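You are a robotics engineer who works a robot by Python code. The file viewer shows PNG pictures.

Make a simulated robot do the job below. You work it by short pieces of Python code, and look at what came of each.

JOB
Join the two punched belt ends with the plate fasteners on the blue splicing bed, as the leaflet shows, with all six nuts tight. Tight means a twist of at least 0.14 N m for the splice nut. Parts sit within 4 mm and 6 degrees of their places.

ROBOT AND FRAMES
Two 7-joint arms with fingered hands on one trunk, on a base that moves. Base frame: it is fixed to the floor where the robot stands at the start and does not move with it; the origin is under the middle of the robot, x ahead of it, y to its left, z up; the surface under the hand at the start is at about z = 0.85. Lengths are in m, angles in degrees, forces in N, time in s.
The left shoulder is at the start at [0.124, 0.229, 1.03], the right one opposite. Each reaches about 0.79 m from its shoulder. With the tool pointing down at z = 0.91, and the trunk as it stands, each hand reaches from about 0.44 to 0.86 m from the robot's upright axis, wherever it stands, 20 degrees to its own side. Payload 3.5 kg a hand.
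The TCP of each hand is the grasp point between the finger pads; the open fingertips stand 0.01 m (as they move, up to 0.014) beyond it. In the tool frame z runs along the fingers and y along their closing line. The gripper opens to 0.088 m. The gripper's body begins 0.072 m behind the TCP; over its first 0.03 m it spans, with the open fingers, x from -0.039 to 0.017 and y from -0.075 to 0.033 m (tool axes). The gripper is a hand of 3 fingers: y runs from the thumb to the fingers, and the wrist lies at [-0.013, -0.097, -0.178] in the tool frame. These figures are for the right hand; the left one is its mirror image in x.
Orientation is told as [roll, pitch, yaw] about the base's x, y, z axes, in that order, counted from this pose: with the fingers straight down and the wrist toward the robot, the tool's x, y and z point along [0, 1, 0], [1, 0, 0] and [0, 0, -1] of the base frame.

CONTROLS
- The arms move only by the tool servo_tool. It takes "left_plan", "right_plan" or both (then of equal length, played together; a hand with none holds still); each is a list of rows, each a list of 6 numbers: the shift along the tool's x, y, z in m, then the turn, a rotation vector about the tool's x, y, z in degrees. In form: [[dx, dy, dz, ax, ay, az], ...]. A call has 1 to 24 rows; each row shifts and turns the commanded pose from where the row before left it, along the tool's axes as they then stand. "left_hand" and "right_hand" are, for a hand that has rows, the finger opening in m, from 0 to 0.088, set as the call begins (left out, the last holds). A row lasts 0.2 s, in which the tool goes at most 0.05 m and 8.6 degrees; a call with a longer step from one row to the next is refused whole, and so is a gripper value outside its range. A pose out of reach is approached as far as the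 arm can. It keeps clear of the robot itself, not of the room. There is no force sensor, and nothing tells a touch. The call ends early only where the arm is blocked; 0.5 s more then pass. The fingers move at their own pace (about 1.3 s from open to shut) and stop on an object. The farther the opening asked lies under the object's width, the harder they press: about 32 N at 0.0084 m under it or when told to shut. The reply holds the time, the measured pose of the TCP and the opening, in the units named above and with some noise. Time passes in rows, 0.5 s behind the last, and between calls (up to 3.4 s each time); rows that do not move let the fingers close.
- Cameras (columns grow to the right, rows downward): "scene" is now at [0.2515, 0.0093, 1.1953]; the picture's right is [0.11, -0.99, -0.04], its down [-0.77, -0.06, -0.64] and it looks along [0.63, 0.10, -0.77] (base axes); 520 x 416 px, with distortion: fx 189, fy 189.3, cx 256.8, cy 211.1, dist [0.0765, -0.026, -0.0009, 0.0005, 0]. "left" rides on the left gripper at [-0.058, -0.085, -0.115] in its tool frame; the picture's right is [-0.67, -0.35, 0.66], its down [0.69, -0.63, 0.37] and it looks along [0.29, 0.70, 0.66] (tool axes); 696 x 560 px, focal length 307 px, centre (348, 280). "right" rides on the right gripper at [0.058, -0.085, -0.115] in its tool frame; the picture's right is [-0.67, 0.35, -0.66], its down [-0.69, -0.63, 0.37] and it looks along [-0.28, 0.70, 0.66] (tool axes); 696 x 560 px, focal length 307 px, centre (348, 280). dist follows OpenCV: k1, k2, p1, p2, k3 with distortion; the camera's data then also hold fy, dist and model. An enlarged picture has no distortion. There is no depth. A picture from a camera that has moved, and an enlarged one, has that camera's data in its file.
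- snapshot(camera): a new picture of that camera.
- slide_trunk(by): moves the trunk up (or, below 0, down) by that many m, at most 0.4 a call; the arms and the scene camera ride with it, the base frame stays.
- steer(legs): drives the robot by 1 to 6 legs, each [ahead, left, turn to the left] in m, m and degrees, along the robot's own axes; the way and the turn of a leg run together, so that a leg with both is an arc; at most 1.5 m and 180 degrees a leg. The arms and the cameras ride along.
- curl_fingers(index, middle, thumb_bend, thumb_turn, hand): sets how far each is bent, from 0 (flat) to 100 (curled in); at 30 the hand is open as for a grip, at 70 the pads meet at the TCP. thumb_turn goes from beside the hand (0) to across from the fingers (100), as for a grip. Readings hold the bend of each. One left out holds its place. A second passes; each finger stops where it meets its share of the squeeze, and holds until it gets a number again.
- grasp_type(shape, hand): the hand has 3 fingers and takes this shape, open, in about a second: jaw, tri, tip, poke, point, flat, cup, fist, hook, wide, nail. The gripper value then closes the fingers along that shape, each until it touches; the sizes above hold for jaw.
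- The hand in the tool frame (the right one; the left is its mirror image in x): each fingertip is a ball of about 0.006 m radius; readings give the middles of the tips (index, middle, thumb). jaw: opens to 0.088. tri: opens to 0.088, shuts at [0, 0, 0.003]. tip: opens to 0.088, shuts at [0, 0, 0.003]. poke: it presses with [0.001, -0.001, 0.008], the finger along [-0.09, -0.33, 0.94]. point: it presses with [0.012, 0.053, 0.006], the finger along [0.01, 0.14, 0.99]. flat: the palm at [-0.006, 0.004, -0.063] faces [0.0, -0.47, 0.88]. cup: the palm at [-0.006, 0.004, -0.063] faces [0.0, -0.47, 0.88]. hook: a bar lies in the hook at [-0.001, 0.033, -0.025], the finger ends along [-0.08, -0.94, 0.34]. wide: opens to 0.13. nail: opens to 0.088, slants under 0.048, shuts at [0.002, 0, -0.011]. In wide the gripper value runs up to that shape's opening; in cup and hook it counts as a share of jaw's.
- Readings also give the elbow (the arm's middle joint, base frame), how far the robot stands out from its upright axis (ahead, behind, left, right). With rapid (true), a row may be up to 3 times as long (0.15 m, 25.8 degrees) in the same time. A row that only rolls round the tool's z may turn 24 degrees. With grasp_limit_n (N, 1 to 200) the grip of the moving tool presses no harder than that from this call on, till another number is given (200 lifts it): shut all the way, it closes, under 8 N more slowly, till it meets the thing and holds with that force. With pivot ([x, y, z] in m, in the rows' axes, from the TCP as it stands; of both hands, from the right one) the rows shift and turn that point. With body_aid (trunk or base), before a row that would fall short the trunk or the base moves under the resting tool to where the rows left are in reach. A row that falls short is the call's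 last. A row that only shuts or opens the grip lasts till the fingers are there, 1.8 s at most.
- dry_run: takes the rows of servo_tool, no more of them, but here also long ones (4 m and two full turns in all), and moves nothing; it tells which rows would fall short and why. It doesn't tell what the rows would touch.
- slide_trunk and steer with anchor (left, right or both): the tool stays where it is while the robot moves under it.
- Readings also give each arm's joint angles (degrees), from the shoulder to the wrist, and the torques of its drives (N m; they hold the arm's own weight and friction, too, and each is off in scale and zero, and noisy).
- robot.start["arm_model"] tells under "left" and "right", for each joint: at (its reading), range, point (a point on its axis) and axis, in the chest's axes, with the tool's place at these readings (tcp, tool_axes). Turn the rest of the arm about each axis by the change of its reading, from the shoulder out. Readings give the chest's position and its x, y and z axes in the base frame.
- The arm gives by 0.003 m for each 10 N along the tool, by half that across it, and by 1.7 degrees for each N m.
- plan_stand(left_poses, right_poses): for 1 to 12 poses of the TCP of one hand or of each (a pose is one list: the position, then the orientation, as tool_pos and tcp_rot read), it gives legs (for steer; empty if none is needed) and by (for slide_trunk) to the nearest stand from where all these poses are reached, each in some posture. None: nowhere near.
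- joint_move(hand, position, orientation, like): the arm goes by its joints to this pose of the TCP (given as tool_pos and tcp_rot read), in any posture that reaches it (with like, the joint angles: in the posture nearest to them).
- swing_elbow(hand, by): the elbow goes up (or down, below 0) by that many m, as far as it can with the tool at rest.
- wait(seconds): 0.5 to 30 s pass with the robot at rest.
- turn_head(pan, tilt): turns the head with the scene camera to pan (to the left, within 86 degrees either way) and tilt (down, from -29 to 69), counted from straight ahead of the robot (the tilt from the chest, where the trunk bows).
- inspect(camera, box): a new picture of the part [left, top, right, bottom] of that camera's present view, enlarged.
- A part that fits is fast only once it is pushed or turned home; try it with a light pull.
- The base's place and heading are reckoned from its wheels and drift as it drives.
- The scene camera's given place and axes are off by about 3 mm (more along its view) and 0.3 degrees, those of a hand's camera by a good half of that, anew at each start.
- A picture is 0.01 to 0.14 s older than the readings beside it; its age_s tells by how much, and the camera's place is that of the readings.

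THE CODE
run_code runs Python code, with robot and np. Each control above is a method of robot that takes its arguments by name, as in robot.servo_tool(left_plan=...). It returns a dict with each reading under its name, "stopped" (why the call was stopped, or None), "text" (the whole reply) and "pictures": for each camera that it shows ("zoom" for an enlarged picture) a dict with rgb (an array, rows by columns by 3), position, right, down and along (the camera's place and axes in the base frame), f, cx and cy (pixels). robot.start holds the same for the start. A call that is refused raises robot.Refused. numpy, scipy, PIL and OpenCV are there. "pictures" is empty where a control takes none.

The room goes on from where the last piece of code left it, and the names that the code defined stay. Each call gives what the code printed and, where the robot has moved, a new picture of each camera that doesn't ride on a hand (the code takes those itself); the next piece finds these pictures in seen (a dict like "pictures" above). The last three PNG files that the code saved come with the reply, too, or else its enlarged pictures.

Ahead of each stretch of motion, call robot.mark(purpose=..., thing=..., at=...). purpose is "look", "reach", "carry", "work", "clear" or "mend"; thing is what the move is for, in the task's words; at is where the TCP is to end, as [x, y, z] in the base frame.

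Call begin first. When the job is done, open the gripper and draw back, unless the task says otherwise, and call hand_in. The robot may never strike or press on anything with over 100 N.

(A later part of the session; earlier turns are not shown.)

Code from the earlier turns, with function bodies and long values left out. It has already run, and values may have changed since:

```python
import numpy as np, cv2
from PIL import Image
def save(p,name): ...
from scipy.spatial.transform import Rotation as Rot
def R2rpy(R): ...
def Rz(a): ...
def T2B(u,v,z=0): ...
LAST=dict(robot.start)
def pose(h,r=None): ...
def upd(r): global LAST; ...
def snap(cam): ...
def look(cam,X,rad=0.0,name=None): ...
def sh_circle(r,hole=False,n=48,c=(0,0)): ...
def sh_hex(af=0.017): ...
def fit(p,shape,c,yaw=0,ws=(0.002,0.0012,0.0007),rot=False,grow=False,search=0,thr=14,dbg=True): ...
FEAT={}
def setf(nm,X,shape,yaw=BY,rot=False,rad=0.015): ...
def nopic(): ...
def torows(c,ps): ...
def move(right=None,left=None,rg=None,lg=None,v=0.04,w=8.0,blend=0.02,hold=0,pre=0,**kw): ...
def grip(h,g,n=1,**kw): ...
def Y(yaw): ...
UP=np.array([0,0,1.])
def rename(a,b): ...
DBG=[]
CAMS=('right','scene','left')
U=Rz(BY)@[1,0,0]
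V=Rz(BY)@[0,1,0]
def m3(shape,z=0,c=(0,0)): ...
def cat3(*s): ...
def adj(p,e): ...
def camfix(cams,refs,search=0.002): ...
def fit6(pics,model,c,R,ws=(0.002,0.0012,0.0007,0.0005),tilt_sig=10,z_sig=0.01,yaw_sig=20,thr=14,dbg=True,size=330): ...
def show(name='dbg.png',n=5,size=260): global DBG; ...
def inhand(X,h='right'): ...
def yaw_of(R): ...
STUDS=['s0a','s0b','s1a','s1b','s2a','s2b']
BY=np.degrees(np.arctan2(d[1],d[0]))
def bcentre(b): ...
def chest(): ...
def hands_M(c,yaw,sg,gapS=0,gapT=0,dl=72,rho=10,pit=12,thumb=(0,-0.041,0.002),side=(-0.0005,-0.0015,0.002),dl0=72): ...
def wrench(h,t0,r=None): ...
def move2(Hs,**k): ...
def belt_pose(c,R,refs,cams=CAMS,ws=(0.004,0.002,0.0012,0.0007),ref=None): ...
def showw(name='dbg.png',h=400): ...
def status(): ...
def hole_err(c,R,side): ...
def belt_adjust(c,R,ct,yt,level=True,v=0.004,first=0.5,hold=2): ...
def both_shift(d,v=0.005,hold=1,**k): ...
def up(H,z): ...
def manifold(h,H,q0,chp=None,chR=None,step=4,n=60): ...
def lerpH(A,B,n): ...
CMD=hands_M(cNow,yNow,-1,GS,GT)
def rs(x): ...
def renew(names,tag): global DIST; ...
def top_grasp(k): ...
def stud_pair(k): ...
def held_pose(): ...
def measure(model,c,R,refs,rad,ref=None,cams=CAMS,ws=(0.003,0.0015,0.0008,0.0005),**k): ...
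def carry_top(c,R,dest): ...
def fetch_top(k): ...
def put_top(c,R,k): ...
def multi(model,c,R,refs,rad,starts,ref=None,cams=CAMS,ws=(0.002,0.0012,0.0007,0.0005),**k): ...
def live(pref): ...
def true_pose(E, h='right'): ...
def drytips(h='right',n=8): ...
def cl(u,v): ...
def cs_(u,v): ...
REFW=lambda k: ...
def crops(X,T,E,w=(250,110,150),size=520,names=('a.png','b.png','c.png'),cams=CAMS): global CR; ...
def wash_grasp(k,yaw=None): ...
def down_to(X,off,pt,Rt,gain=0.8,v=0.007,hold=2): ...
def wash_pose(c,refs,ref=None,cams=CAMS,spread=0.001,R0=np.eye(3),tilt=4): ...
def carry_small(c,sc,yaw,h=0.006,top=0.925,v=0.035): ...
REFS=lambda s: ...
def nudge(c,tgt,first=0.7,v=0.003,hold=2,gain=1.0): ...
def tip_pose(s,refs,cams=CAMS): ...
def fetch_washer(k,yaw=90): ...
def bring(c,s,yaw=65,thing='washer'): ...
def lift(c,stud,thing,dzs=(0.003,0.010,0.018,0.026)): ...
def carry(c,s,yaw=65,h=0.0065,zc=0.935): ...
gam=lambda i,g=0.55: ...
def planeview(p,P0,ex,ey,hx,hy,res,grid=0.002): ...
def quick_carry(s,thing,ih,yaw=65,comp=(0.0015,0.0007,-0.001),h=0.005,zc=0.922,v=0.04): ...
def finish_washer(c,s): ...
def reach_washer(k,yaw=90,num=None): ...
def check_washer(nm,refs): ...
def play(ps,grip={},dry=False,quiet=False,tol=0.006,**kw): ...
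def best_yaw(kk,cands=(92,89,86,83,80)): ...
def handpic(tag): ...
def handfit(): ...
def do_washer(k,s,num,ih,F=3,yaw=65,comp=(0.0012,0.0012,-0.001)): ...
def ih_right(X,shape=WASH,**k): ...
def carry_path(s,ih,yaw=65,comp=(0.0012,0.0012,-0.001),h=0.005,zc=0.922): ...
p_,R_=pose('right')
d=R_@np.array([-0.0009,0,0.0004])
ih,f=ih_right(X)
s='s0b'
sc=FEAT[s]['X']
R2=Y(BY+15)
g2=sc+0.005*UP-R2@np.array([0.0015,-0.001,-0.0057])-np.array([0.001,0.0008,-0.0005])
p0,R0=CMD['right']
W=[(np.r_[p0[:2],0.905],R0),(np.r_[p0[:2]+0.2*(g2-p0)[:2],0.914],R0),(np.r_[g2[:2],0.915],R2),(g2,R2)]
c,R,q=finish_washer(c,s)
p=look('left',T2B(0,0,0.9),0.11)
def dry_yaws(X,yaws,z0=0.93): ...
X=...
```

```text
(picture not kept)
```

```python
AF=0.0168;NH=0.0082
MNUT=cat3(m3(sh_hex(AF)),m3(sh_circle(0.0052,hole=True,n=32)))
def near60(y,target): return y+60*np.round((target-y)/60)
nm='n0';Xn=FEAT[nm]['X'];yn=near60(FEAT[nm]['yaw'],BY);Rg=Y(yn);p,R=CMD['right']
robot.mark(purpose='reach',thing='nut 1',at=(Xn+0.0015*UP).tolist())
move(right=[(np.r_[p[:2],0.926],R),(np.r_[Xn[:2],0.922],Rg),(np.r_[Xn[:2],0.905],Rg)],v=0.04,w=8,blend=0.015)
r=upd(robot.grasp_type(shape='tip',hand='right'))
move(right=[(np.r_[Xn[:2],0.876],Rg)],rg=0.034,v=0.008,hold=2,grasp_limit_n=8)
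print(LAST['right_fingertips'],LAST['right_elbow'])
refs=['n1','n2','n3']+STUDS
E,o=camfix(CAMS,refs+['n0']);pt,Rt=true_pose(E)
print('true in hand',Rt.T@(Xn-pt)*1e3,[(x[1]['cam'],inhand(x[2])) for x in o if x[0]==nm])
c,Rn,q=measure(MNUT,Xn,Rz(yn),refs+['n0'],0.02,ref=Xn,ws=(0.0015,0.0008,0.0005),tilt_sig=0.05);show('a.png',size=330)
P0=pt;ims=[]
for cam in ('scene','left'):
    p=adj(look(cam,P0,0.05),E[cam]);ims.append(planeview(p,P0,-Rt[:,1],Rt[:,2],0.05,0.022,0.0001,0.004))
    d=Rt.T@(P0-p['position']);print(cam,d/np.linalg.norm(d))
Image.fromarray(np.vstack(ims)).save('b.png')
```

```text
t=774.9 right pos [ 0.5039 -0.246   0.9043] err [ 0.8 -1.6 -0.7] rot [0.1, -0.1, 11.8] rerr [ 0.1 -0.1  0.1] gap 0.0292 bend [66.0, 93.0, 48.0, 100.0]
t=777.4 right pos [ 0.5041 -0.2459  0.8751] err [ 1.  -1.5 -0.9] rot [0.1, -0.1, 11.8] rerr [ 0.1 -0.1  0.1] gap 0.0318 bend [54.0, 93.0, 55.0, 100.0]
[[-0.0001, 0.0213, 0.0042], [-0.0067, -0.003, -0.04], [0.0005, -0.0227, 0.0026]] [0.3329, -0.5392, 1.1529]
refs [('n2', 's'), ('n3', 's'), ('s0a', 's'), ('s0b', 's'), ('s1a', 's'), ('s1b', 's'), ('s2a', 's'), ('s2b', 's'), ('n0', 's'), ('n1', 'l'), ('s0a', 'l'), ('s0b', 'l'), ('s1a', 'l'), ('s1b', 'l'), ('s2a', 'l'), ('s2b', 'l')] [('s2a', 'scene', 0.26)] {'l': [0.5, 0.5, -1.2], 's': [-0.0, 0.1, -0.3]}
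true in hand [ 1.6312 -0.7509 17.0843] [('scene', array([ 1.6, -0.9, 17.1]))]
refs [('n1', 'r'), ('n2', 'r'), ('n0', 'r'), ('n2', 's'), ('n3', 's'), ('s0a', 's'), ('s0b', 's'), ('s1a', 's'), ('s1b', 's'), ('s2a', 's'), ('s2b', 's'), ('n0', 's'), ('n1', 'l'), ('s0a', 'l'), ('s0b', 'l'), ('s1a', 'l'), ('s1b', 'l'), ('s2a', 'l'), ('s2b', 'l')] [('n1', 'right', 0.32), ('s2a', 'scene', 0.26)] {'l': [0.5, 0.6, -1.2], 'r': [0.4, 0.4, 0.5], 's': [0.0, 0.1, -0.3]}
c [ 0.5032 -0.2446  0.8581] uvz mm [ 0.1  -0.18  0.05] roll/pitch/yaw [ 0.01  0.01 -0.42] {'r0': 0.44, 's1': 0.54, 'l2': 0.1}
scene [-0.4996  0.4702  0.7275]
left [-0.9339  0.0653  0.3516]
at 783 s; pictures: scene, a.png, b.png
```

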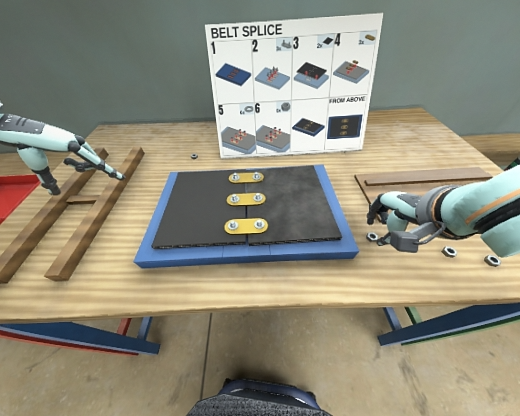

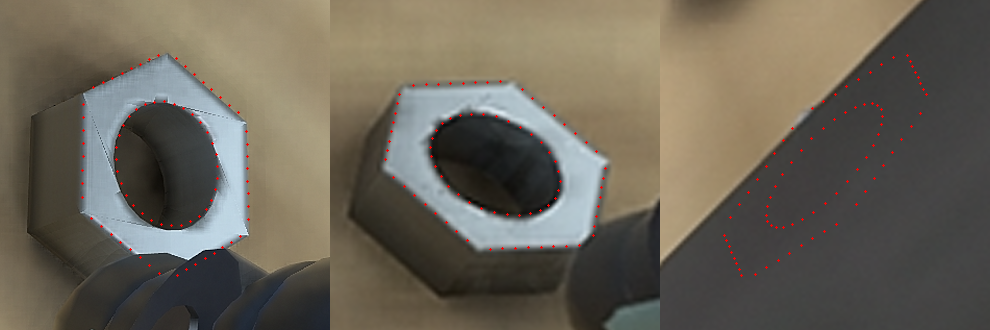

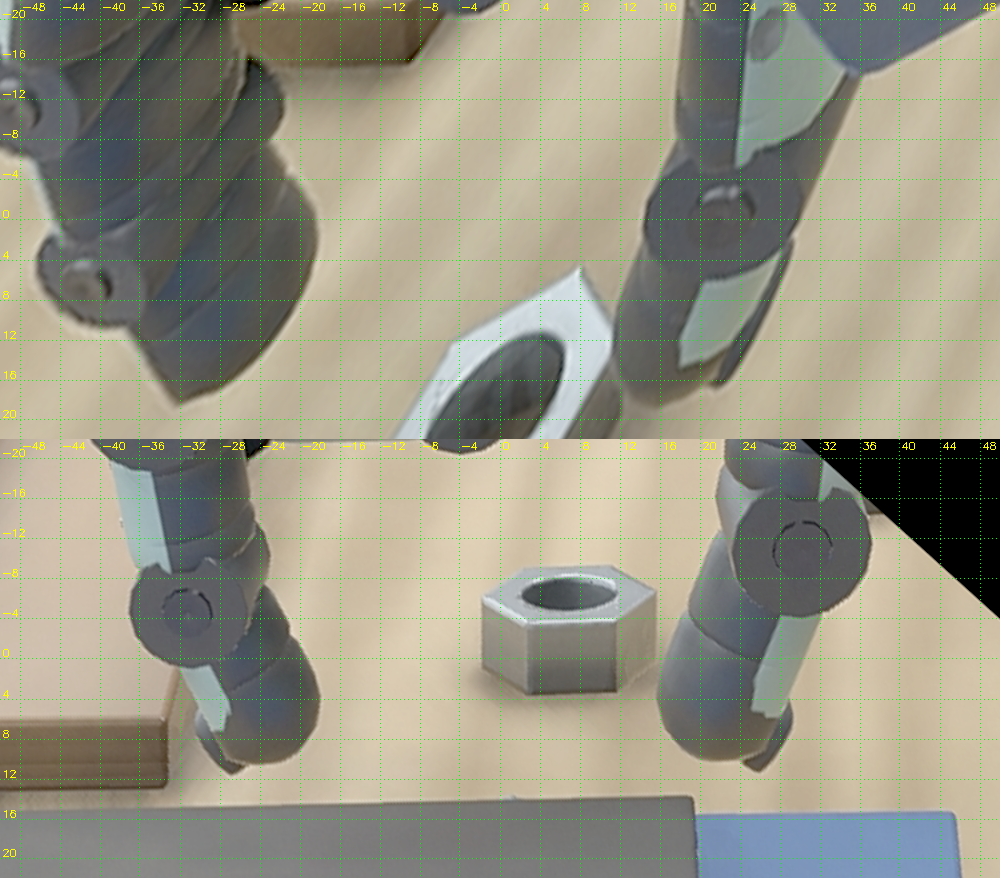

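```python
AF=0.0164;MNUT=cat3(m3(sh_hex(AF)),m3(sh_circle(0.0053,hole=True,n=32)));SNUT=(MNUT[0][:,:2],MNUT[1][:,:2])
NOFF=np.array([0.0004,0.0008,0.0022])
def ih_nut(X,yaw):
    pp=look('right',X,0.02);f=fit(pp,SNUT,X,yaw,rot=[0],search=0.004,ws=(0.001,0.0006));p,R=pose('right');ih=R.T@(f['c']-p)
    print('right cam: nut in hand',(ih*1e3).round(2),'yaw-hand %.1f'%(near60(f['yaw'],yaw_of(R))-yaw_of(R)),'q %.2f'%f['q']);return ih,f
ih,f=ih_nut(Xn,yn);p_,R_=pose('right');d=R_@(ih-NOFF);p,R=CMD['right']
move(right=[(p+d*[0.8,0.8,0.5],R),(p+d*[0.8,0.8,1],R)],v=0.005,blend=0.002,hold=2)
ih,f=ih_nut(Xn,yn);print(LAST['right_fingertips']);show('b.png')
ims=[look(c_,Xn,0.035) for c_ in CAMS[:2]]
Image.fromarray(np.hstack([cv2.resize(i['rgb'],(560,450)) for i in ims if i is not None])).save('a.png')
```

```text
right cam: nut in hand [ 1.42 -1.73 17.08] yaw-hand 29.3 q 0.61
t=787.1 right pos [ 0.5014 -0.2452  0.8615] err [ 0.5 -1.2  0.4] rot [0.1, -0.1, 11.8] rerr [ 0.1 -0.1  0.1] gap 0.0320 bend [54.0, 93.0, 55.0, 100.0]
right cam: nut in hand [-0.59  2.61  3.49] yaw-hand -29.4 q 0.61
[[-0.0004, 0.0235, 0.0037], [-0.0067, -0.003, -0.04], [0.0005, -0.0227, 0.0026]]
at 787 s; pictures: scene, b.png, a.png
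```

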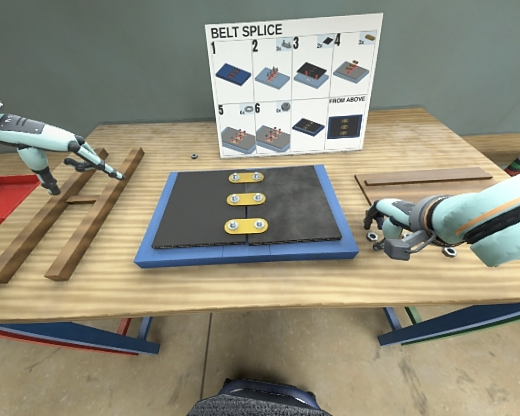

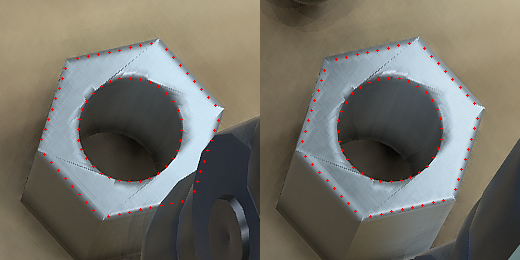

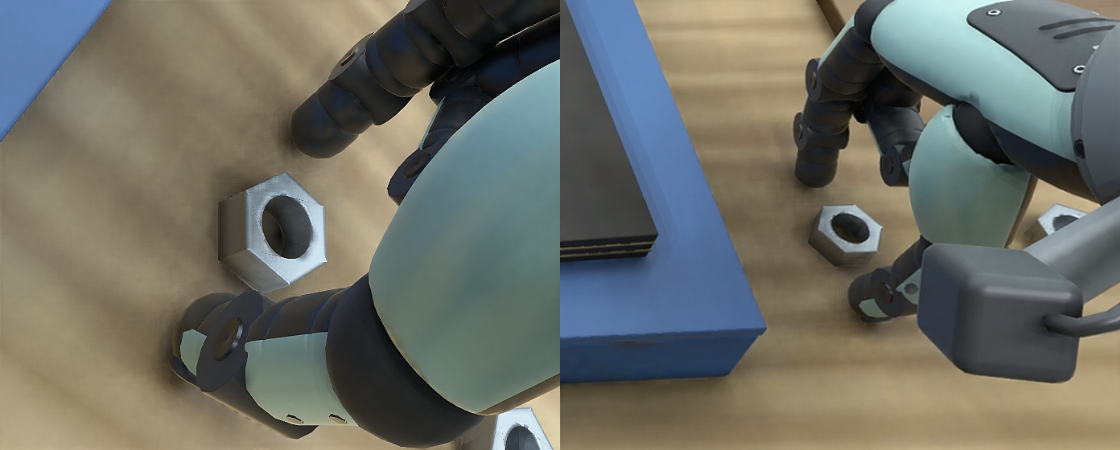

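```python
hyaw=lambda R:R2rpy(R)[2]
def ih_nut(X,yaw):
    pp=look('right',X,0.02);f=fit(pp,SNUT,X,yaw,rot=[0],search=0.004,ws=(0.001,0.0006));p,R=pose('right');ih=R.T@(f['c']-p)
    print('right cam: nut in hand',(ih*1e3).round(2),'yaw-hand %.1f'%(near60(f['yaw'],hyaw(R))-hyaw(R)),'q %.2f'%f['q']);return ih,f
def nut_pose(c,yaw,refs,ref=None,cams=CAMS,spread=0.001,R0=None,tilt=4,yaw_sig=10):
    st=[(np.zeros(3),np.zeros(3))]+[(np.array(d)*spread,np.zeros(3)) for d in ((0,0,-1),(0,0,1),(1,0,0),(-1,0,0),(0,1,0),(0,-1,0))]
    c,R,q=multi(MNUT,c,Rz(yaw) if R0 is None else R0,refs,0.02,st,ref=ref,cams=cams,yaw_sig=yaw_sig,tilt_sig=tilt,ws=(0.0015,0.001,0.0006,0.0004))
    hy=hyaw(pose('right')[1]);print('  normal uv deg',np.degrees((Rz(-BY)@R[:,2])[:2]).round(1),'in hand',inhand(c),'nut yaw - hand %.1f'%(near60(yaw_of(R),hy)-hy));return c,R,q
grip('right',0.0,grasp_limit_n=8);print(LAST['right_fingertips'])
ih,f=ih_nut(Xn,yn);DBG.clear();FEAT['n0']['gone']=True
s='s0b';robot.mark(purpose='carry',thing='nut 1',at=(FEAT[s]['X']+0.008*UP).tolist())
p0,R0=CMD['right'];pp=pose('right')[0]
play({'right':[(p0+dz*UP,R0) for dz in (0.004,0.012,0.024,0.036,0.046,0.05)]});print(LAST['right_fingertips'])
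c=f['c']+pose('right')[0]-pp
REFS=lambda s:[n for n in STUDS if n!=s and not FEAT[n].get('gone')]+live('n')[:1]
c,Rn,q=nut_pose(c,yn,REFS('')+['n2'],ref=c);show('a.png',size=330)
```

```text
t=791.2 right pos [ 0.5014 -0.2452  0.8616] err [ 0.5 -1.2  0.5] rot [0.1, -0.1, 11.8] rerr [ 0.1 -0.1  0.1] gap 0.0116 bend [66.0, 97.0, 63.0, 100.0]
[[0.0013, 0.0101, 0.0029], [-0.0062, -0.0026, -0.0456], [-0.0001, -0.015, 0.0018]]
right cam: nut in hand [4.23 1.58 3.59] yaw-hand 9.8 q 0.24
t=792.9 right pos [ 0.5014 -0.2439  0.9102] err [ 0.5  0.1 -0.9] rot [0.1, -0.1, 11.8] rerr [ 0.1 -0.1  0.1] gap 0.0003 bend [70.0, 93.0, 70.0, 100.0]
[[0.0018, 0.0027, 0.0032], [-0.0076, -0.003, -0.0399], [0.0, -0.0048, 0.0024]]
refs [('n2', 'r'), ('s0a', 's'), ('s0b', 's'), ('s1a', 's'), ('s1b', 's'), ('s2a', 's'), ('s2b', 's'), ('n1', 's'), ('n2', 's'), ('s0a', 'l'), ('s0b', 'l'), ('s1a', 'l'), ('s1b', 'l'), ('s2a', 'l'), ('s2b', 'l'), ('n1', 'l')] [('s2a', 'scene', 0.26)] {'l': [0.6, 0.5, -1.2], 'r': [-0.1, 0.3, -0.4], 's': [-0.1, 0.3, -0.4]}
c [ 0.5022 -0.2419  0.9059] uvz mm [-0.52 -2.44 -0.67] roll/pitch/yaw [-6.52 -1.72 -1.55] {'r0': 0.16, 's1': 0.3, 'l2': 0.3}
  normal uv deg [-1.5  6.6] in hand [1.8 1.1 4.3] nut yaw - hand 0.1
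at 795 s; pictures: scene, a.png
```

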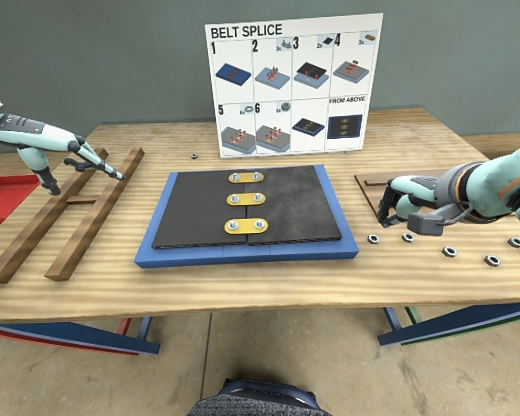

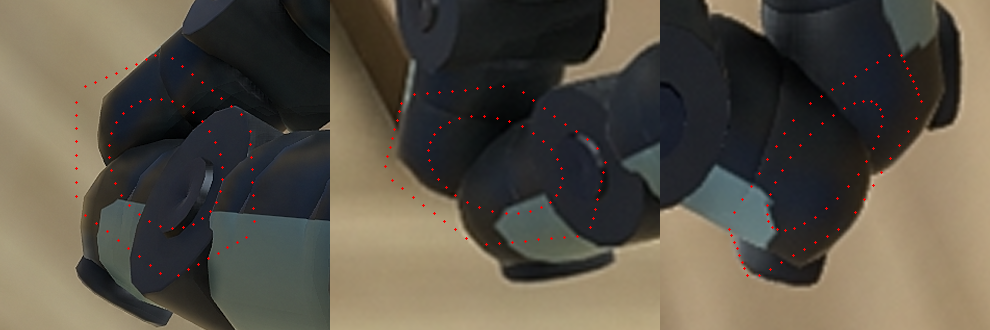

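```python
FULL={}
refs=STUDS+['n1','n2','n3']
E,o=camfix(CAMS,refs);best=None
pics=[adj(look(c_,Xn,0.025),E[c_]) for c_ in ('right','scene')]
for p in pics:
    f=fit(p,SNUT,Xn,yn,rot=list(range(-30,30,5)),search=0.007,ws=(0.001,0.0006));print(p['cam'],f['c'],(Rz(-BY)@(f['c']-Xn)*1e3).round(1),f['yaw']-BY,f['q'])
show('a.png')
```

```text
refs [('n1', 'r'), ('n2', 'r'), ('s0a', 's'), ('s0b', 's'), ('s1a', 's'), ('s1b', 's'), ('s2a', 's'), ('s2b', 's'), ('n1', 's'), ('n2', 's'), ('n3', 's'), ('s0a', 'l'), ('s0b', 'l'), ('s1a', 'l'), ('s1b', 'l'), ('s2a', 'l'), ('s2b', 'l'), ('n1', 'l')] [('s2a', 'scene', 0.27)] {'l': [0.5, 0.5, -1.3], 'r': [-0.3, 1.0, 0.3], 's': [-0.0, 0.2, -0.3]}
right [ 0.4983 -0.2461  0.858 ] [-5.  -0.5  0. ] 1.6871926938724968 0.725
scene [ 0.4984 -0.246   0.858 ] [-4.9 -0.5  0. ] 1.6811639465624229 0.925
at 800 s; pictures: a.png
```

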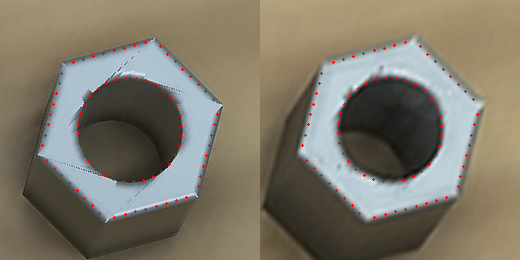

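```python
rename('n0','o_n0');FEAT['o_n0']['gone']=True
Xn=np.array([0.4984,-0.246,0.858]);yn=BY+1.7;setf('n0',Xn,SNUT,yn,[0],0.015);FEAT['n0']['gone']=True
NOFF=np.array([0.0018,-0.001,-0.0140]);Rg=Y(yn);g=Xn-Rg@NOFF
robot.mark(purpose='mend',thing='nut 1',at=g.tolist())
r=upd(robot.grasp_type(shape='nail',hand='right'))
move(right=[(np.r_[g[:2],0.885],Rg),(g+0.018*UP,Rg)],rg=0.029,v=0.008,blend=0.005,hold=2,grasp_limit_n=5);print(LAST['right_fingertips'])
ih,f=ih_nut(Xn,yn);p_,R_=pose('right');d=R_@(ih-NOFF);p,R=CMD['right']
assert f['q']>0.4 and np.abs(d[:2]).max()<0.005 and LAST['right_finger_gap']<0.033
move(right=[(p+d*[0.75,0.75,0.4],R),(p+d*[0.75,0.75,1],R)],v=0.005,blend=0.002,hold=2)
ih,f=ih_nut(Xn,yn);print(LAST['right_fingertips']);show('b.png')
ims=[look(c_,Xn,0.035) for c_ in CAMS[:2]]
Image.fromarray(np.hstack([cv2.resize(i['rgb'],(560,450)) for i in ims if i is not None])).save('a.png')
```

```text
t=802.9 right pos [ 0.5001 -0.2479  0.8609] err [ 0.3 -0.4 -1.1] rot [0.0, 0.1, 15.3] rerr [-0.   0.1  0.2] gap 0.0296 bend [68.0, 93.0, 48.0, 100.0]
[[0.0009, 0.0197, -0.0108], [-0.0083, -0.0025, -0.04], [0.0005, -0.02, -0.0123]]
right cam: nut in hand [ 1.65 -2.05  2.9 ] yaw-hand -0.1 q 0.53
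t=805.1 right pos [ 0.4992 -0.2492  0.8456] err [ 0.1 -1.4  0.5] rot [0.0, 0.0, 15.3] rerr [0.  0.  0.2] gap 0.0294 bend [68.0, 93.0, 48.0, 100.0]
right cam: nut in hand [  2.73   0.57 -12.4 ] yaw-hand -4.8 q 0.51
[[0.0009, 0.0197, -0.0108], [-0.0083, -0.0025, -0.04], [0.0005, -0.02, -0.0123]]
at 805 s; pictures: scene, b.png, a.png
```

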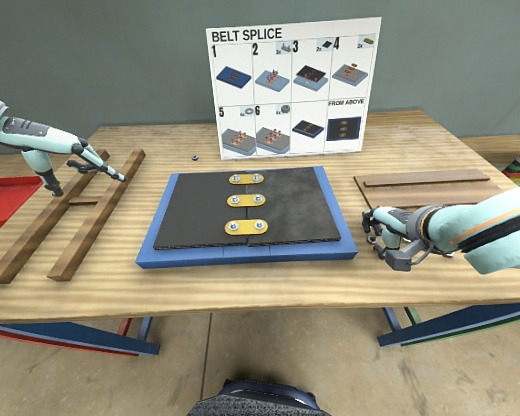

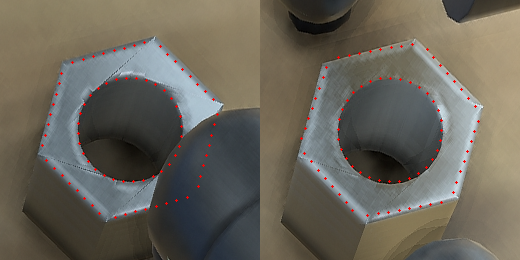

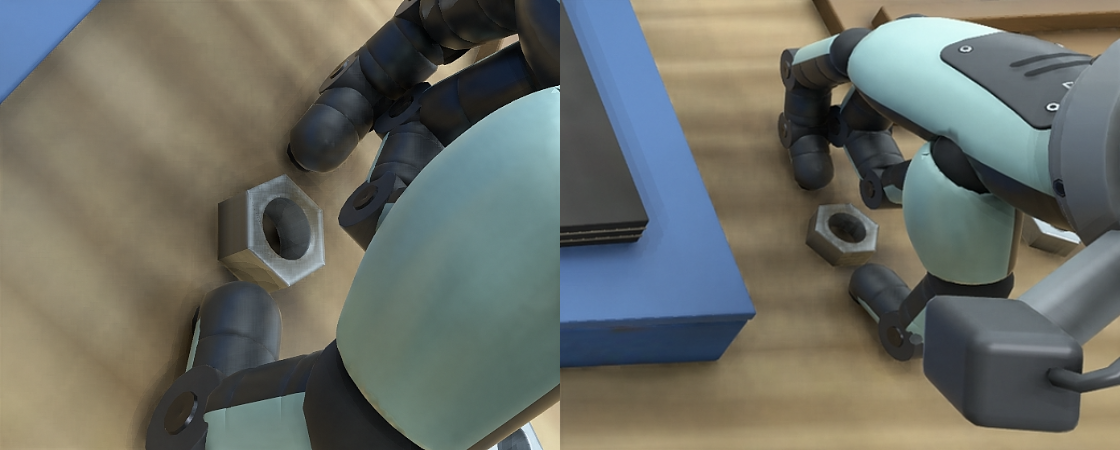

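```python
grip('right',0.0,grasp_limit_n=5);print(LAST['right_fingertips'])
s='s0b';robot.mark(purpose='carry',thing='nut 1',at=(FEAT[s]['X']-0.004*UP).tolist())
p0,R0=CMD['right']
play({'right':[(p0+dz*UP,R0) for dz in (0.004,0.012,0.020,0.032,0.046,0.058,0.064)]});print(LAST['right_fingertips'])
assert LAST['right_finger_gap']>0.008
p,R=pose('right');c=p+R@np.array([0.002,-0.002,-0.0124])
c,Rn,q=nut_pose(c,yn,STUDS+['n1','n2'],ref=c);show('a.png',size=330)
E,o=camfix(CAMS,STUDS+['n1','n2']);pt,Rt=true_pose(E)
P0=pt+Rt@np.array([0.002,0,-0.010]);p=adj(look('left',P0,0.045),E['left'])
Image.fromarray(planeview(p,P0,-Rt[:,1],Rt[:,2],0.048,0.022,0.0001,0.004)).save('b.png');print('true in hand',Rt.T@(c-pt)*1e3)
```

```text
t=808.7 right pos [ 0.5001 -0.2474  0.8439] err [ 1.   0.4 -1.2] rot [0.0, 0.1, 15.3] rerr [-0.   0.1  0.2] gap 0.0143 bend [73.0, 95.0, 50.0, 100.0]
[[0.0016, 0.0112, -0.011], [-0.0077, -0.003, -0.0422], [0.0016, -0.0149, -0.0114]]
t=810.6 right pos [ 0.4982 -0.2481  0.9094] err [-0.9 -0.3  0.3] rot [-0.1, 0.1, 15.3] rerr [-0.1  0.1  0.2] gap 0.0126 bend [73.0, 99.0, 50.0, 100.0]
[[0.0027, 0.0119, -0.0097], [-0.0071, -0.0019, -0.0481], [0.0019, -0.0141, -0.0109]]
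refs [('n1', 'r'), ('n2', 'r'), ('s0a', 's'), ('s0b', 's'), ('s1a', 's'), ('s1b', 's'), ('s2a', 's'), ('s2b', 's'), ('n1', 's'), ('n2', 's'), ('s0a', 'l'), ('s0b', 'l'), ('s1a', 'l'), ('s1b', 'l'), ('s2a', 'l'), ('s2b', 'l'), ('n1', 'l')] [] {'l': [0.6, 0.5, -1.1], 'r': [0.2, 0.5, -0.2], 's': [-0.1, 0.3, -0.4]}
c [ 0.4971 -0.2451  0.923 ] uvz mm [1.67 1.21 1.17] roll/pitch/yaw [0.41 5.1  3.07] {'r0': 0.56, 's1': 0.75}
  normal uv deg [ 5.1 -0.1] in hand [  3.2  -0.3 -13.6] nut yaw - hand 1.2
refs [('n2', 'r'), ('s0a', 's'), ('s0b', 's'), ('s1a', 's'), ('s1b', 's'), ('s2a', 's'), ('s2b', 's'), ('n1', 's'), ('n2', 's'), ('s0a', 'l'), ('s0b', 'l'), ('s1a', 'l'), ('s1b', 'l'), ('s2a', 'l'), ('s2b', 'l'), ('n1', 'l')] [] {'l': [0.5, 0.5, -1.2], 'r': [0.4, 0.4, -0.1], 's': [-0.1, 0.3, -0.4]}
true in hand [  2.8008  -0.8777 -13.6839]
at 817 s; pictures: scene, a.png, b.png
```

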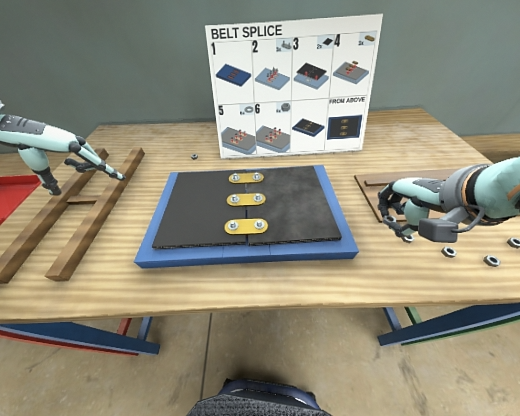

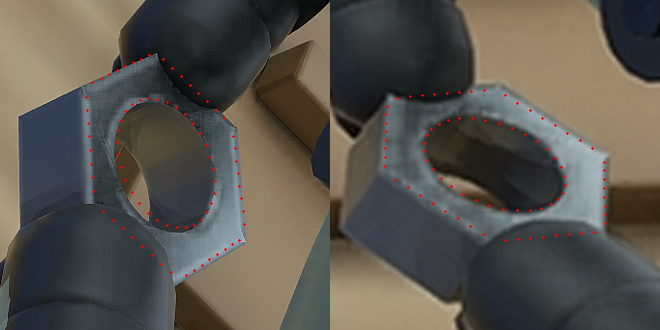

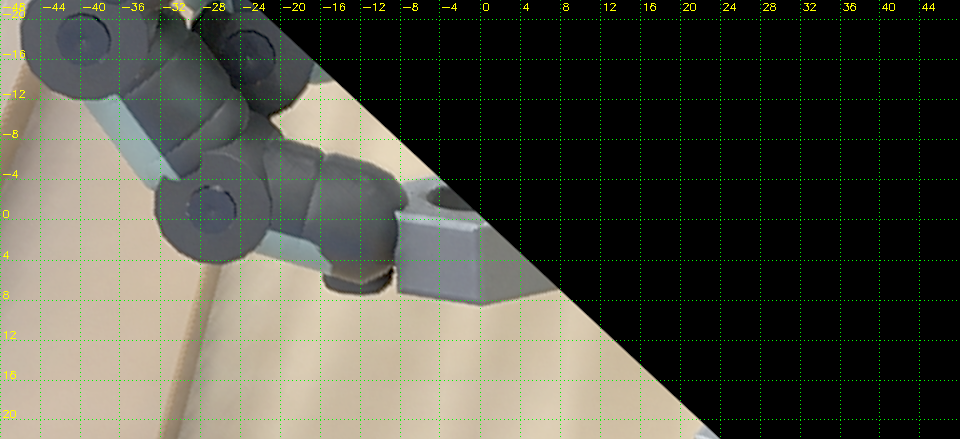

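```python
def level(n_t,yaw,gain=1.0):
    R=Y(yaw);n=R@n_t;ax=np.cross(n,UP);return Rot.from_rotvec(gain*ax/np.linalg.norm(ax)*np.arcsin(np.linalg.norm(ax))).as_matrix()@R
def carry_nut(c,Rn,s,yaw,h=0.0035,gain=0.9,comp=(0.001,0.0005,0)):
    p,R=pose('right');off=R.T@(c-p);n_t=R.T@Rn[:,2];sc=FEAT[s]['X'];p0,R0=CMD['right']
    R2=level(n_t,BY+yaw,gain);tgt=sc+(h+NH)*UP;g2=tgt-R2@off-np.array(comp);z=max(g2[2]+0.010,p0[2]);Rm=Y((hyaw(R0)+BY+yaw)/2)
    W=[(np.r_[p0[:2]+0.15*(g2-p0)[:2],z],R0),(np.r_[p0[:2]+0.575*(g2-p0)[:2],z],Rm),(np.r_[g2[:2],z],R2),(g2,R2)]
    assert 'every row' in move(right=W,v=0.03,w=8,blend=0.012,dry=True)['text']
    move(right=W,v=0.03,w=8,blend=0.012,hold=2);assert LAST['right_finger_gap']>0.008,'lost'
    return tgt,R2@R.T@Rn
c,Rn=carry_nut(c,Rn,s,122)
c,Rn,q=nut_pose(c,0,REFS(s),ref=FEAT[s]['X'],R0=Rn);ct,qt=tip_pose(s,REFS(s));show('a.png',n=3,size=330)
print(LAST['right_elbow'],LAST['right_joint angles'],LAST['right_joint torques'])
```

```text
DRY 18 every row is in reach
right fingertips at the last pose, as now bent (base frame): [[0.454, -0.018, 0.917], [0.473, -0.022, 0.953], [0.473, -0.036, 0.915]]
t=823.2 right pos [ 0.4639 -0.0244  0.9045] err [-0.1 -1.8 -1.1] rot [-0.3, -4.6, 135.6] rerr [0.  0.1 0.2] gap 0.0136 bend [73.0, 99.0, 50.0, 100.0]
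refs [('s1a', 'r'), ('s1b', 'r'), ('s2a', 'r'), ('s0a', 's'), ('s1a', 's'), ('s2a', 's'), ('n1', 's'), ('s0a', 'l'), ('s1a', 'l'), ('s1b', 'l'), ('s2a', 'l'), ('s2b', 'l'), ('n1', 'l')] [] {'l': [0.4, 0.4, -1.2], 'r': [0.5, -0.0, -0.2], 's': [0.1, 0.4, -0.3]}
c [ 0.4651 -0.0244  0.9184] uvz mm [ 1.56  0.6  11.02] roll/pitch/yaw [ -1.53  -3.16 120.38] {'r0': 0.47, 's1': 0.69, 'l2': 0.2}
  normal uv deg [ 0.3 -3.5] in hand [ -0.9   0.3 -13.9] nut yaw - hand -1.8
refs [('s1a', 'r'), ('s1b', 'r'), ('s2a', 'r'), ('s0a', 's'), ('s1a', 's'), ('s2a', 's'), ('n1', 's'), ('s0a', 'l'), ('s1a', 'l'), ('s1b', 'l'), ('s2a', 'l'), ('s2b', 'l'), ('n1', 'l')] [] {'l': [0.4, 0.5, -1.1], 'r': [0.6, 0.1, -0.4], 's': [0.1, 0.4, -0.3]}
c [ 0.463  -0.0262  0.9072] uvz mm [-0.87 -0.66 -0.18] roll/pitch/yaw [ -0.     0.   -13.43] {'r0': 0.35, 's1': 0.65, 'l2': 0.52}
[0.4575, -0.3681, 1.0412] [108.4, 40.8, -68.1, 89.0, 156.6, -88.5, -35.2] [16.44, 4.09, 7.24, 0.39, 0.28, 0.3, 0.02]
at 829 s; pictures: scene, a.png
```

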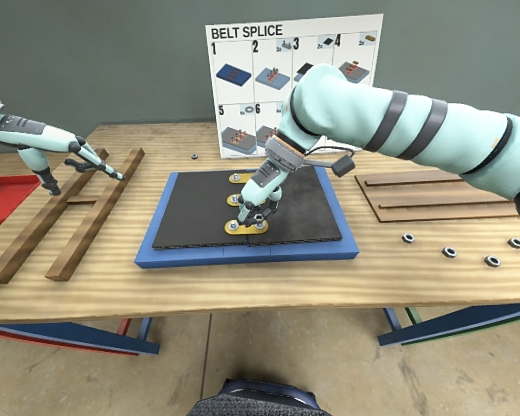

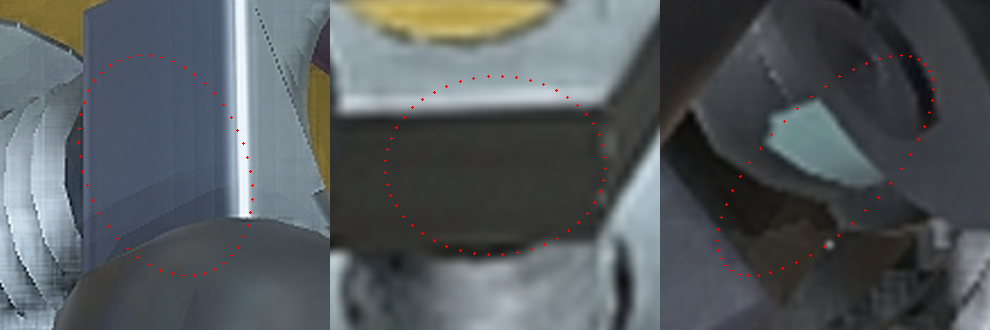

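```python
FULL={}
c,Rn,q=nut_pose(c,0,REFS(s),ref=FEAT[s]['X'],R0=Rn,tilt=8);show('a.png',n=3,size=400);print(LAST['right_fingertips'])
```

```text
refs [('s1a', 'r'), ('s1b', 'r'), ('s2a', 'r'), ('s0a', 's'), ('s1a', 's'), ('s2a', 's'), ('n1', 's'), ('s0a', 'l'), ('s1a', 'l'), ('s1b', 'l'), ('s2a', 'l'), ('s2b', 'l'), ('n1', 'l')] [] {'l': [0.3, 0.5, -1.1], 'r': [0.6, 0.2, -0.4], 's': [0.1, 0.4, -0.3]}
c [ 0.4656 -0.0242  0.9177] uvz mm [ 2.12  0.64 10.28] roll/pitch/yaw [ -1.21  -2.38 121.22] {'r0': 0.62, 's1': 0.69, 'l2': 0.26}
  normal uv deg [ 0.2 -2.7] in hand [ -1.4  -0.  -13.2] nut yaw - hand -1.0
[[0.0021, 0.0116, -0.0116], [-0.0071, -0.0019, -0.0481], [0.0008, -0.0141, -0.0125]]
at 833 s; pictures: a.png
```

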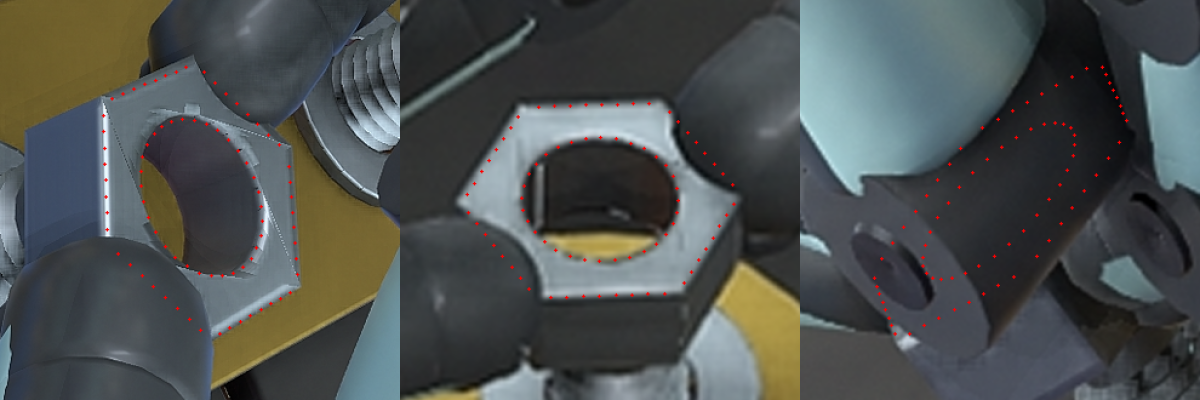

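```python
FULL={}
E,o=camfix(CAMS,REFS(s));print({k:(v*[1e3,1e3,1e3,1,1,1]).round(2) for k,v in E.items()})
p,R=pose('right');pp=look('right',c,0.02)
c2,R2,q2=fit6([pp],MNUT,c,Rn,ws=(0.0015,0.001,0.0006,0.0004),z_sig=0.003);print('right only',inhand(c2),q2,np.degrees(R.T@R2[:,2]).round(1))
pt,Rt=true_pose(E);print('true',Rt.T@(c-pt)*1e3,(pt-p)*1e3);print([(x[0],x[1]['cam'],((x[2]-FEAT[x[0]]['X'])*1e3).round(1)) for x in o if x[1]['cam']=='right'])
save(snap('right'),'a.png');DBG.clear()
```

```text
refs [('s1a', 'r'), ('s1b', 'r'), ('s2a', 'r'), ('s0a', 's'), ('s1a', 's'), ('s2a', 's'), ('n1', 's'), ('s0a', 'l'), ('s1a', 'l'), ('s1b', 'l'), ('s2a', 'l'), ('s2b', 'l')] [] {'l': [0.4, 0.2, -0.8], 'r': [0.6, 0.2, -0.4], 's': [0.1, 0.4, -0.3]}
{'right': array([ 0.64,  0.16, -0.42, -0.05,  0.05, -0.04]), 'scene': array([ 0.06,  0.43, -0.32, -0.02, -0.04, -0.06]), 'left': array([ 0.35,  0.18, -0.8 ,  0.1 , -0.14,  0.01])}
right only [ -0.1  -0.3 -14.8] {'r0': 0.66} [ -3.9  -1.4 -57.1]
true [ -0.938    0.3711 -13.6767] [ 0.6016  0.0766 -0.4926]
[('s1a', 'right', array([-0.5,  0.8,  0. ])), ('s1b', 'right', array([-0.4,  0.6,  0. ])), ('s2a', 'right', array([0.1, 1.4, 0. ]))]
at 838 s; pictures: a.png
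```

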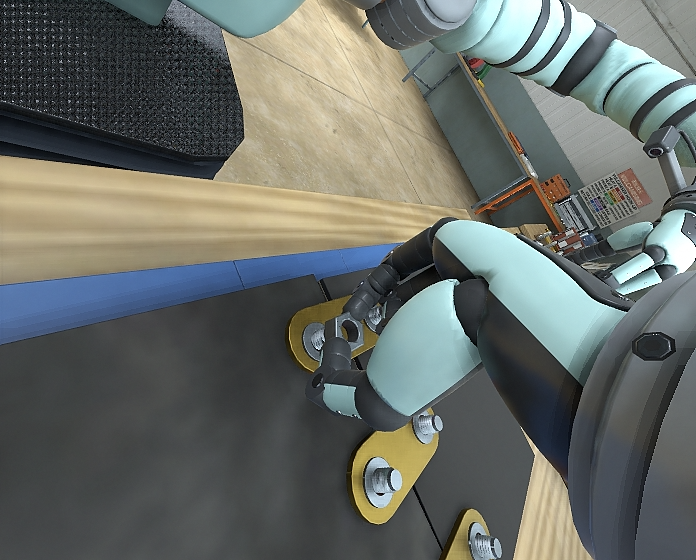

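```python
def set_nut(c,Rn,tgt,lev=0.9,first=0.8,v=0.003,hold=2):
    # bring nut top centre c to tgt and its normal to the vertical
    n=Rn[:,2];ax=np.cross(n,UP);dR=Rot.from_rotvec(lev*ax).as_matrix();p,R=CMD['right'];pr=pose('right')[0]
    p2=p+(tgt-c)+(np.eye(3)-dR)@(c-pr);R2=dR@R;d=p2-p
    move(right=[(p+d*[1,1,1-first],R2),(p2,R2)],v=v,w=2,blend=0.0007,hold=hold);return dR@Rn
SX={s_:FEAT[s_]['X'].copy() for s_ in STUDS};SX['s0b']=SX['s0b']+0.0003*U-0.0001*V
c=c+0.0003*UP
tgt=SX[s]+(NH-0.0012)*UP;Rn=set_nut(c,Rn,tgt)
c,Rn,q=nut_pose(tgt,0,REFS(s),ref=SX[s],R0=Rn,tilt=6,cams=('right','scene'));show('a.png',n=3,size=400);print(LAST['right_fingertips'],LAST['right_joint torques'])
```

```text
t=840.9 right pos [ 0.4623 -0.0249  0.9015] err [-0.3 -0.7 -0.5] rot [0.9, -2.5, 135.5] rerr [-0.   0.2  0.1] gap 0.0135 bend [73.0, 99.0, 50.0, 100.0]
refs [('s1a', 'r'), ('s1b', 'r'), ('s2a', 'r'), ('s0a', 's'), ('s1a', 's'), ('s2a', 's'), ('n1', 's')] [] {'r': [0.9, 0.1, -0.4], 's': [0.1, 0.4, -0.4]}
c [ 0.4644 -0.0242  0.9145] uvz mm [0.66 1.06 7.13] roll/pitch/yaw [  3.88  -1.74 123.42] {'r0': 0.6, 's1': 0.82}
  normal uv deg [4.2 0.7] in hand [ -1.8  -0.4 -13.1] nut yaw - hand 1.3
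[[0.0021, 0.0116, -0.0116], [-0.0071, -0.0019, -0.0481], [0.0025, -0.0132, -0.0124]] [16.86, 3.2, 7.43, 0.2, 0.32, 0.26, 0.02]
at 842 s; pictures: scene, a.png
```

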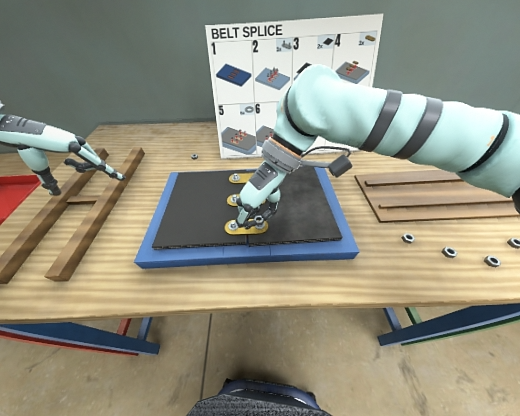

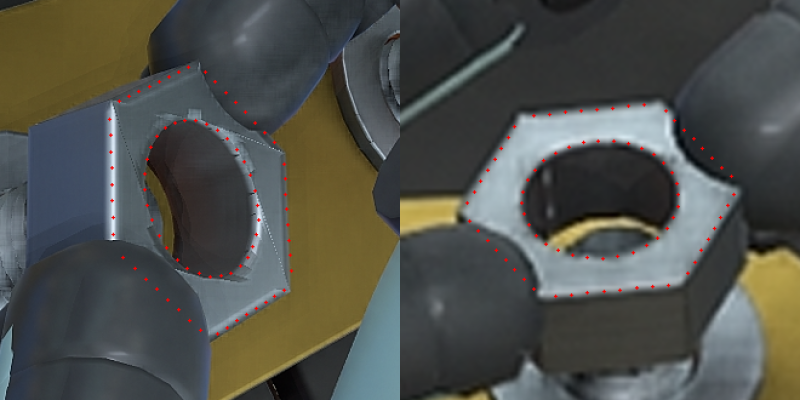

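```python
p,R=CMD['right'];d=-0.0005*U-0.0010*V
move(right=[(p+d,R),(p+d-0.0012*UP,R)],v=0.001,blend=0.0005,hold=2)
c,Rn,q=nut_pose(SX[s]+(NH-0.002)*UP,0,REFS(s),ref=SX[s],R0=Rz(yaw_of(Rn)),tilt=6,cams=('right','scene'));show('a.png',n=3,size=400);print(LAST['right_fingertips'],LAST['right_joint torques'])
save(look('left',c,0.02),'b.png')
```

```text
t=845.5 right pos [ 0.462  -0.0253  0.9004] err [-0.4  0.  -0.4] rot [0.9, -2.5, 135.5] rerr [-0.   0.2  0.1] gap 0.0135 bend [73.0, 99.0, 50.0, 100.0]
refs [('s1a', 'r'), ('s1b', 'r'), ('s2a', 'r'), ('s0a', 's'), ('s1a', 's'), ('s2a', 's'), ('n1', 's')] [] {'r': [0.8, 1.0, 0.2], 's': [0.2, 0.5, -0.2]}
c [ 0.4642 -0.0255  0.9131] uvz mm [ 0.13 -0.14  5.67] roll/pitch/yaw [  0.11  -2.67 124.06] {'r0': 0.56, 's1': 0.8}
  normal uv deg [ 1.6 -2.1] in hand [ -1.2  -1.1 -12.7] nut yaw - hand 2.0
[[0.0021, 0.0116, -0.0116], [-0.0071, -0.0019, -0.0481], [0.0025, -0.0132, -0.0124]] [17.04, 3.59, 7.59, 0.02, 0.32, 0.2, 0.02]
at 849 s; pictures: scene, a.png, b.png
```

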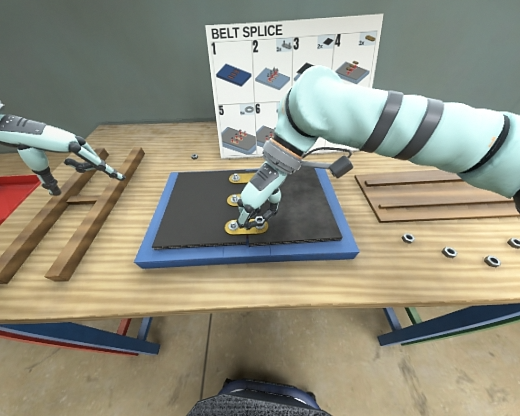

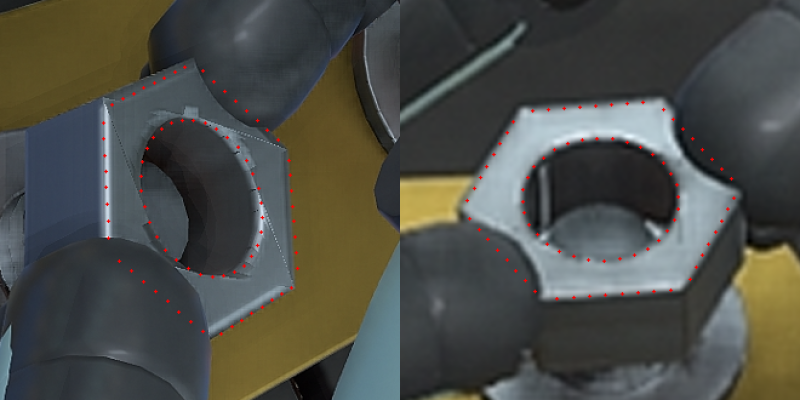

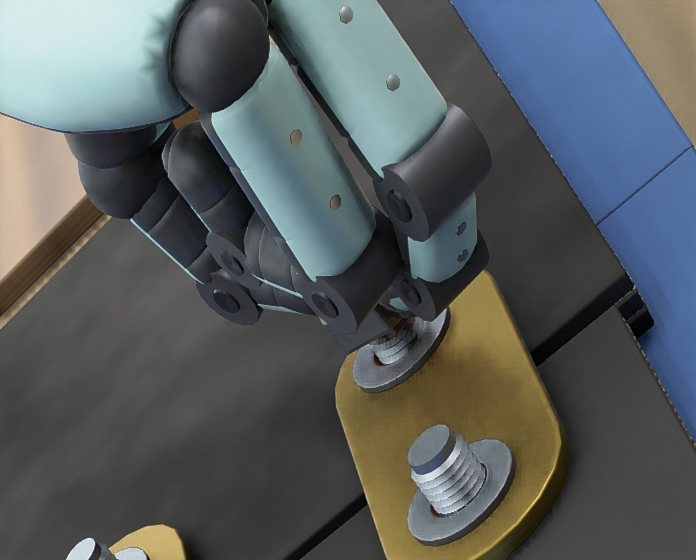

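```python
p,R=CMD['right']
move(right=[(p-0.0013*UP,R)],v=0.001,hold=2)
c,Rn,q=nut_pose(SX[s]+(NH-0.003)*UP,0,REFS(s),ref=SX[s],R0=Rz(yaw_of(Rn)),tilt=6,cams=('right','scene'));show('a.png',n=3,size=400);print(LAST['right_fingertips'],LAST['right_joint torques'])
```

```text
t=851.7 right pos [ 0.462  -0.0259  0.8979] err [-0.4 -0.6 -1.6] rot [0.9, -2.4, 135.3] rerr [-0.1  0.1 -0.1] gap 0.0134 bend [73.0, 99.0, 50.0, 100.0]
refs [('s1a', 'r'), ('s1b', 'r'), ('s2a', 'r'), ('s0a', 's'), ('s1a', 's'), ('s2a', 's'), ('n1', 's')] [] {'r': [2.0, 1.1, -0.3], 's': [0.1, 0.5, -0.3]}
c [ 0.4634 -0.0255  0.9116] uvz mm [-0.69  0.03  4.24] roll/pitch/yaw [ -2.05   0.9  123.01] {'r0': 0.54, 's1': 0.79}
  normal uv deg [-2.2 -0.4] in hand [ -1.   -0.1 -13.8] nut yaw - hand 1.1
[[0.0021, 0.0116, -0.0116], [-0.0071, -0.0019, -0.0481], [0.0025, -0.0132, -0.0124]] [17.59, 3.84, 7.76, -0.33, 0.37, 0.14, -0.03]
at 853 s; pictures: scene, a.png
```

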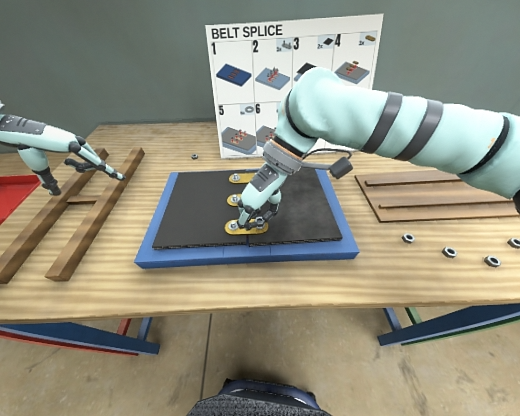

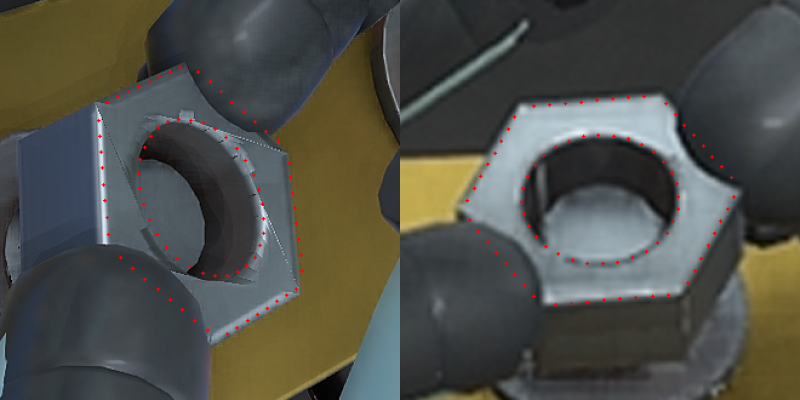

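```python
EB=np.array([0.0010,0.0002,-0.0002]);OXY=np.array([0.0008,-0.0005])
def at_stud(s,yaw,z):
    R=Y(BY+yaw);p=SX[s]-EB-R@np.r_[OXY,0];p[2]=z;return p,R
def smooth(n):
    t=np.linspace(0,1,n+1)[1:];return t
def first_stroke(s,y1,dz,w=8):
    p0,R0=CMD['right'];y0=hyaw(R0)-BY;n=int(np.ceil(abs(y1-y0)/w))+1
    wt=np.ones(n);wt[0]=wt[-1]=0.5;t=np.cumsum(wt)/wt.sum()
    pn,Rn0=at_stud(s,y0,p0[2]);dp=Rn0.T@(p0-pn);dr=Rot.from_matrix(Rn0.T@R0).as_rotvec();ps=[]
    for k in t:
        p,R=at_stud(s,y0+(y1-y0)*k,p0[2]+dz*k);b=max(0,1-k*2.5)
        ps.append((p+R@dp*b,R@Rot.from_rotvec(dr*b).as_matrix()))
    print('start offset',(dp*1e3).round(1),np.degrees(dr).round(1),n);return ps
robot.mark(purpose='work',thing='nut 1',at=at_stud(s,-40,0.897)[0].tolist())
ps=first_stroke(s,-40,-0.0012)
assert 'every row' in play({'right':ps},dry=True)['text']
y_n=yaw_of(Rn);h0=hyaw(CMD['right'][1])
play({'right':ps});print(LAST['right_fingertips'],LAST['right_joint torques'],LAST['right_elbow'],LAST['right_joint angles'])
c,Rn,q=nut_pose(SX[s]+0.0035*UP,y_n+(BY-40-h0),REFS(s),ref=SX[s],tilt=4,cams=('right','left'));show('a.png',n=3,size=400)
```

```text
start offset [1.1 0.1 0. ] [-2.4  0.8 -0. ] 22
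DRY 22 every row is in reach
right fingertips at the last pose, as now bent (base frame): [[0.474, -0.03, 0.908], [0.458, -0.032, 0.945], [0.451, -0.019, 0.909]]
t=857.8 right pos [ 0.464  -0.027   0.8983] err [ 0.9 -0.5 -0. ] rot [0.0, -0.3, -26.7] rerr [-0.1 -0.3 -0.1] gap 0.0137 bend [73.0, 99.0, 50.0, 100.0]
[[0.0018, 0.012, -0.0112], [-0.0071, -0.0019, -0.0481], [0.0011, -0.0153, -0.0117]] [12.79, 5.39, 3.59, -4.2, -0.53, 0.01, 0.06] [0.3466, -0.2328, 1.2408] [157.9, 23.1, -113.3, 106.2, 129.4, -86.5, 158.3]
refs [('s0a', 'r'), ('s1a', 'r'), ('s1b', 'r'), ('s2a', 'r'), ('s2b', 'r'), ('s0a', 'l'), ('s1a', 'l'), ('s1b', 'l'), ('s2a', 'l'), ('s2b', 'l')] [] {'l': [0.4, 0.2, -0.8], 'r': [1.5, 0.8, -0.4]}
c [ 0.4635 -0.0249  0.9108] uvz mm [-0.38  0.57  3.46] roll/pitch/yaw [ -2.06   3.8  -37.85] {'r0': 0.64, 'l1': 0.84}
  normal uv deg [ 4.3 -0.7] in hand [  1.7  -1.3 -12.6] nut yaw - hand 2.3
at 859 s; pictures: scene, a.png
```

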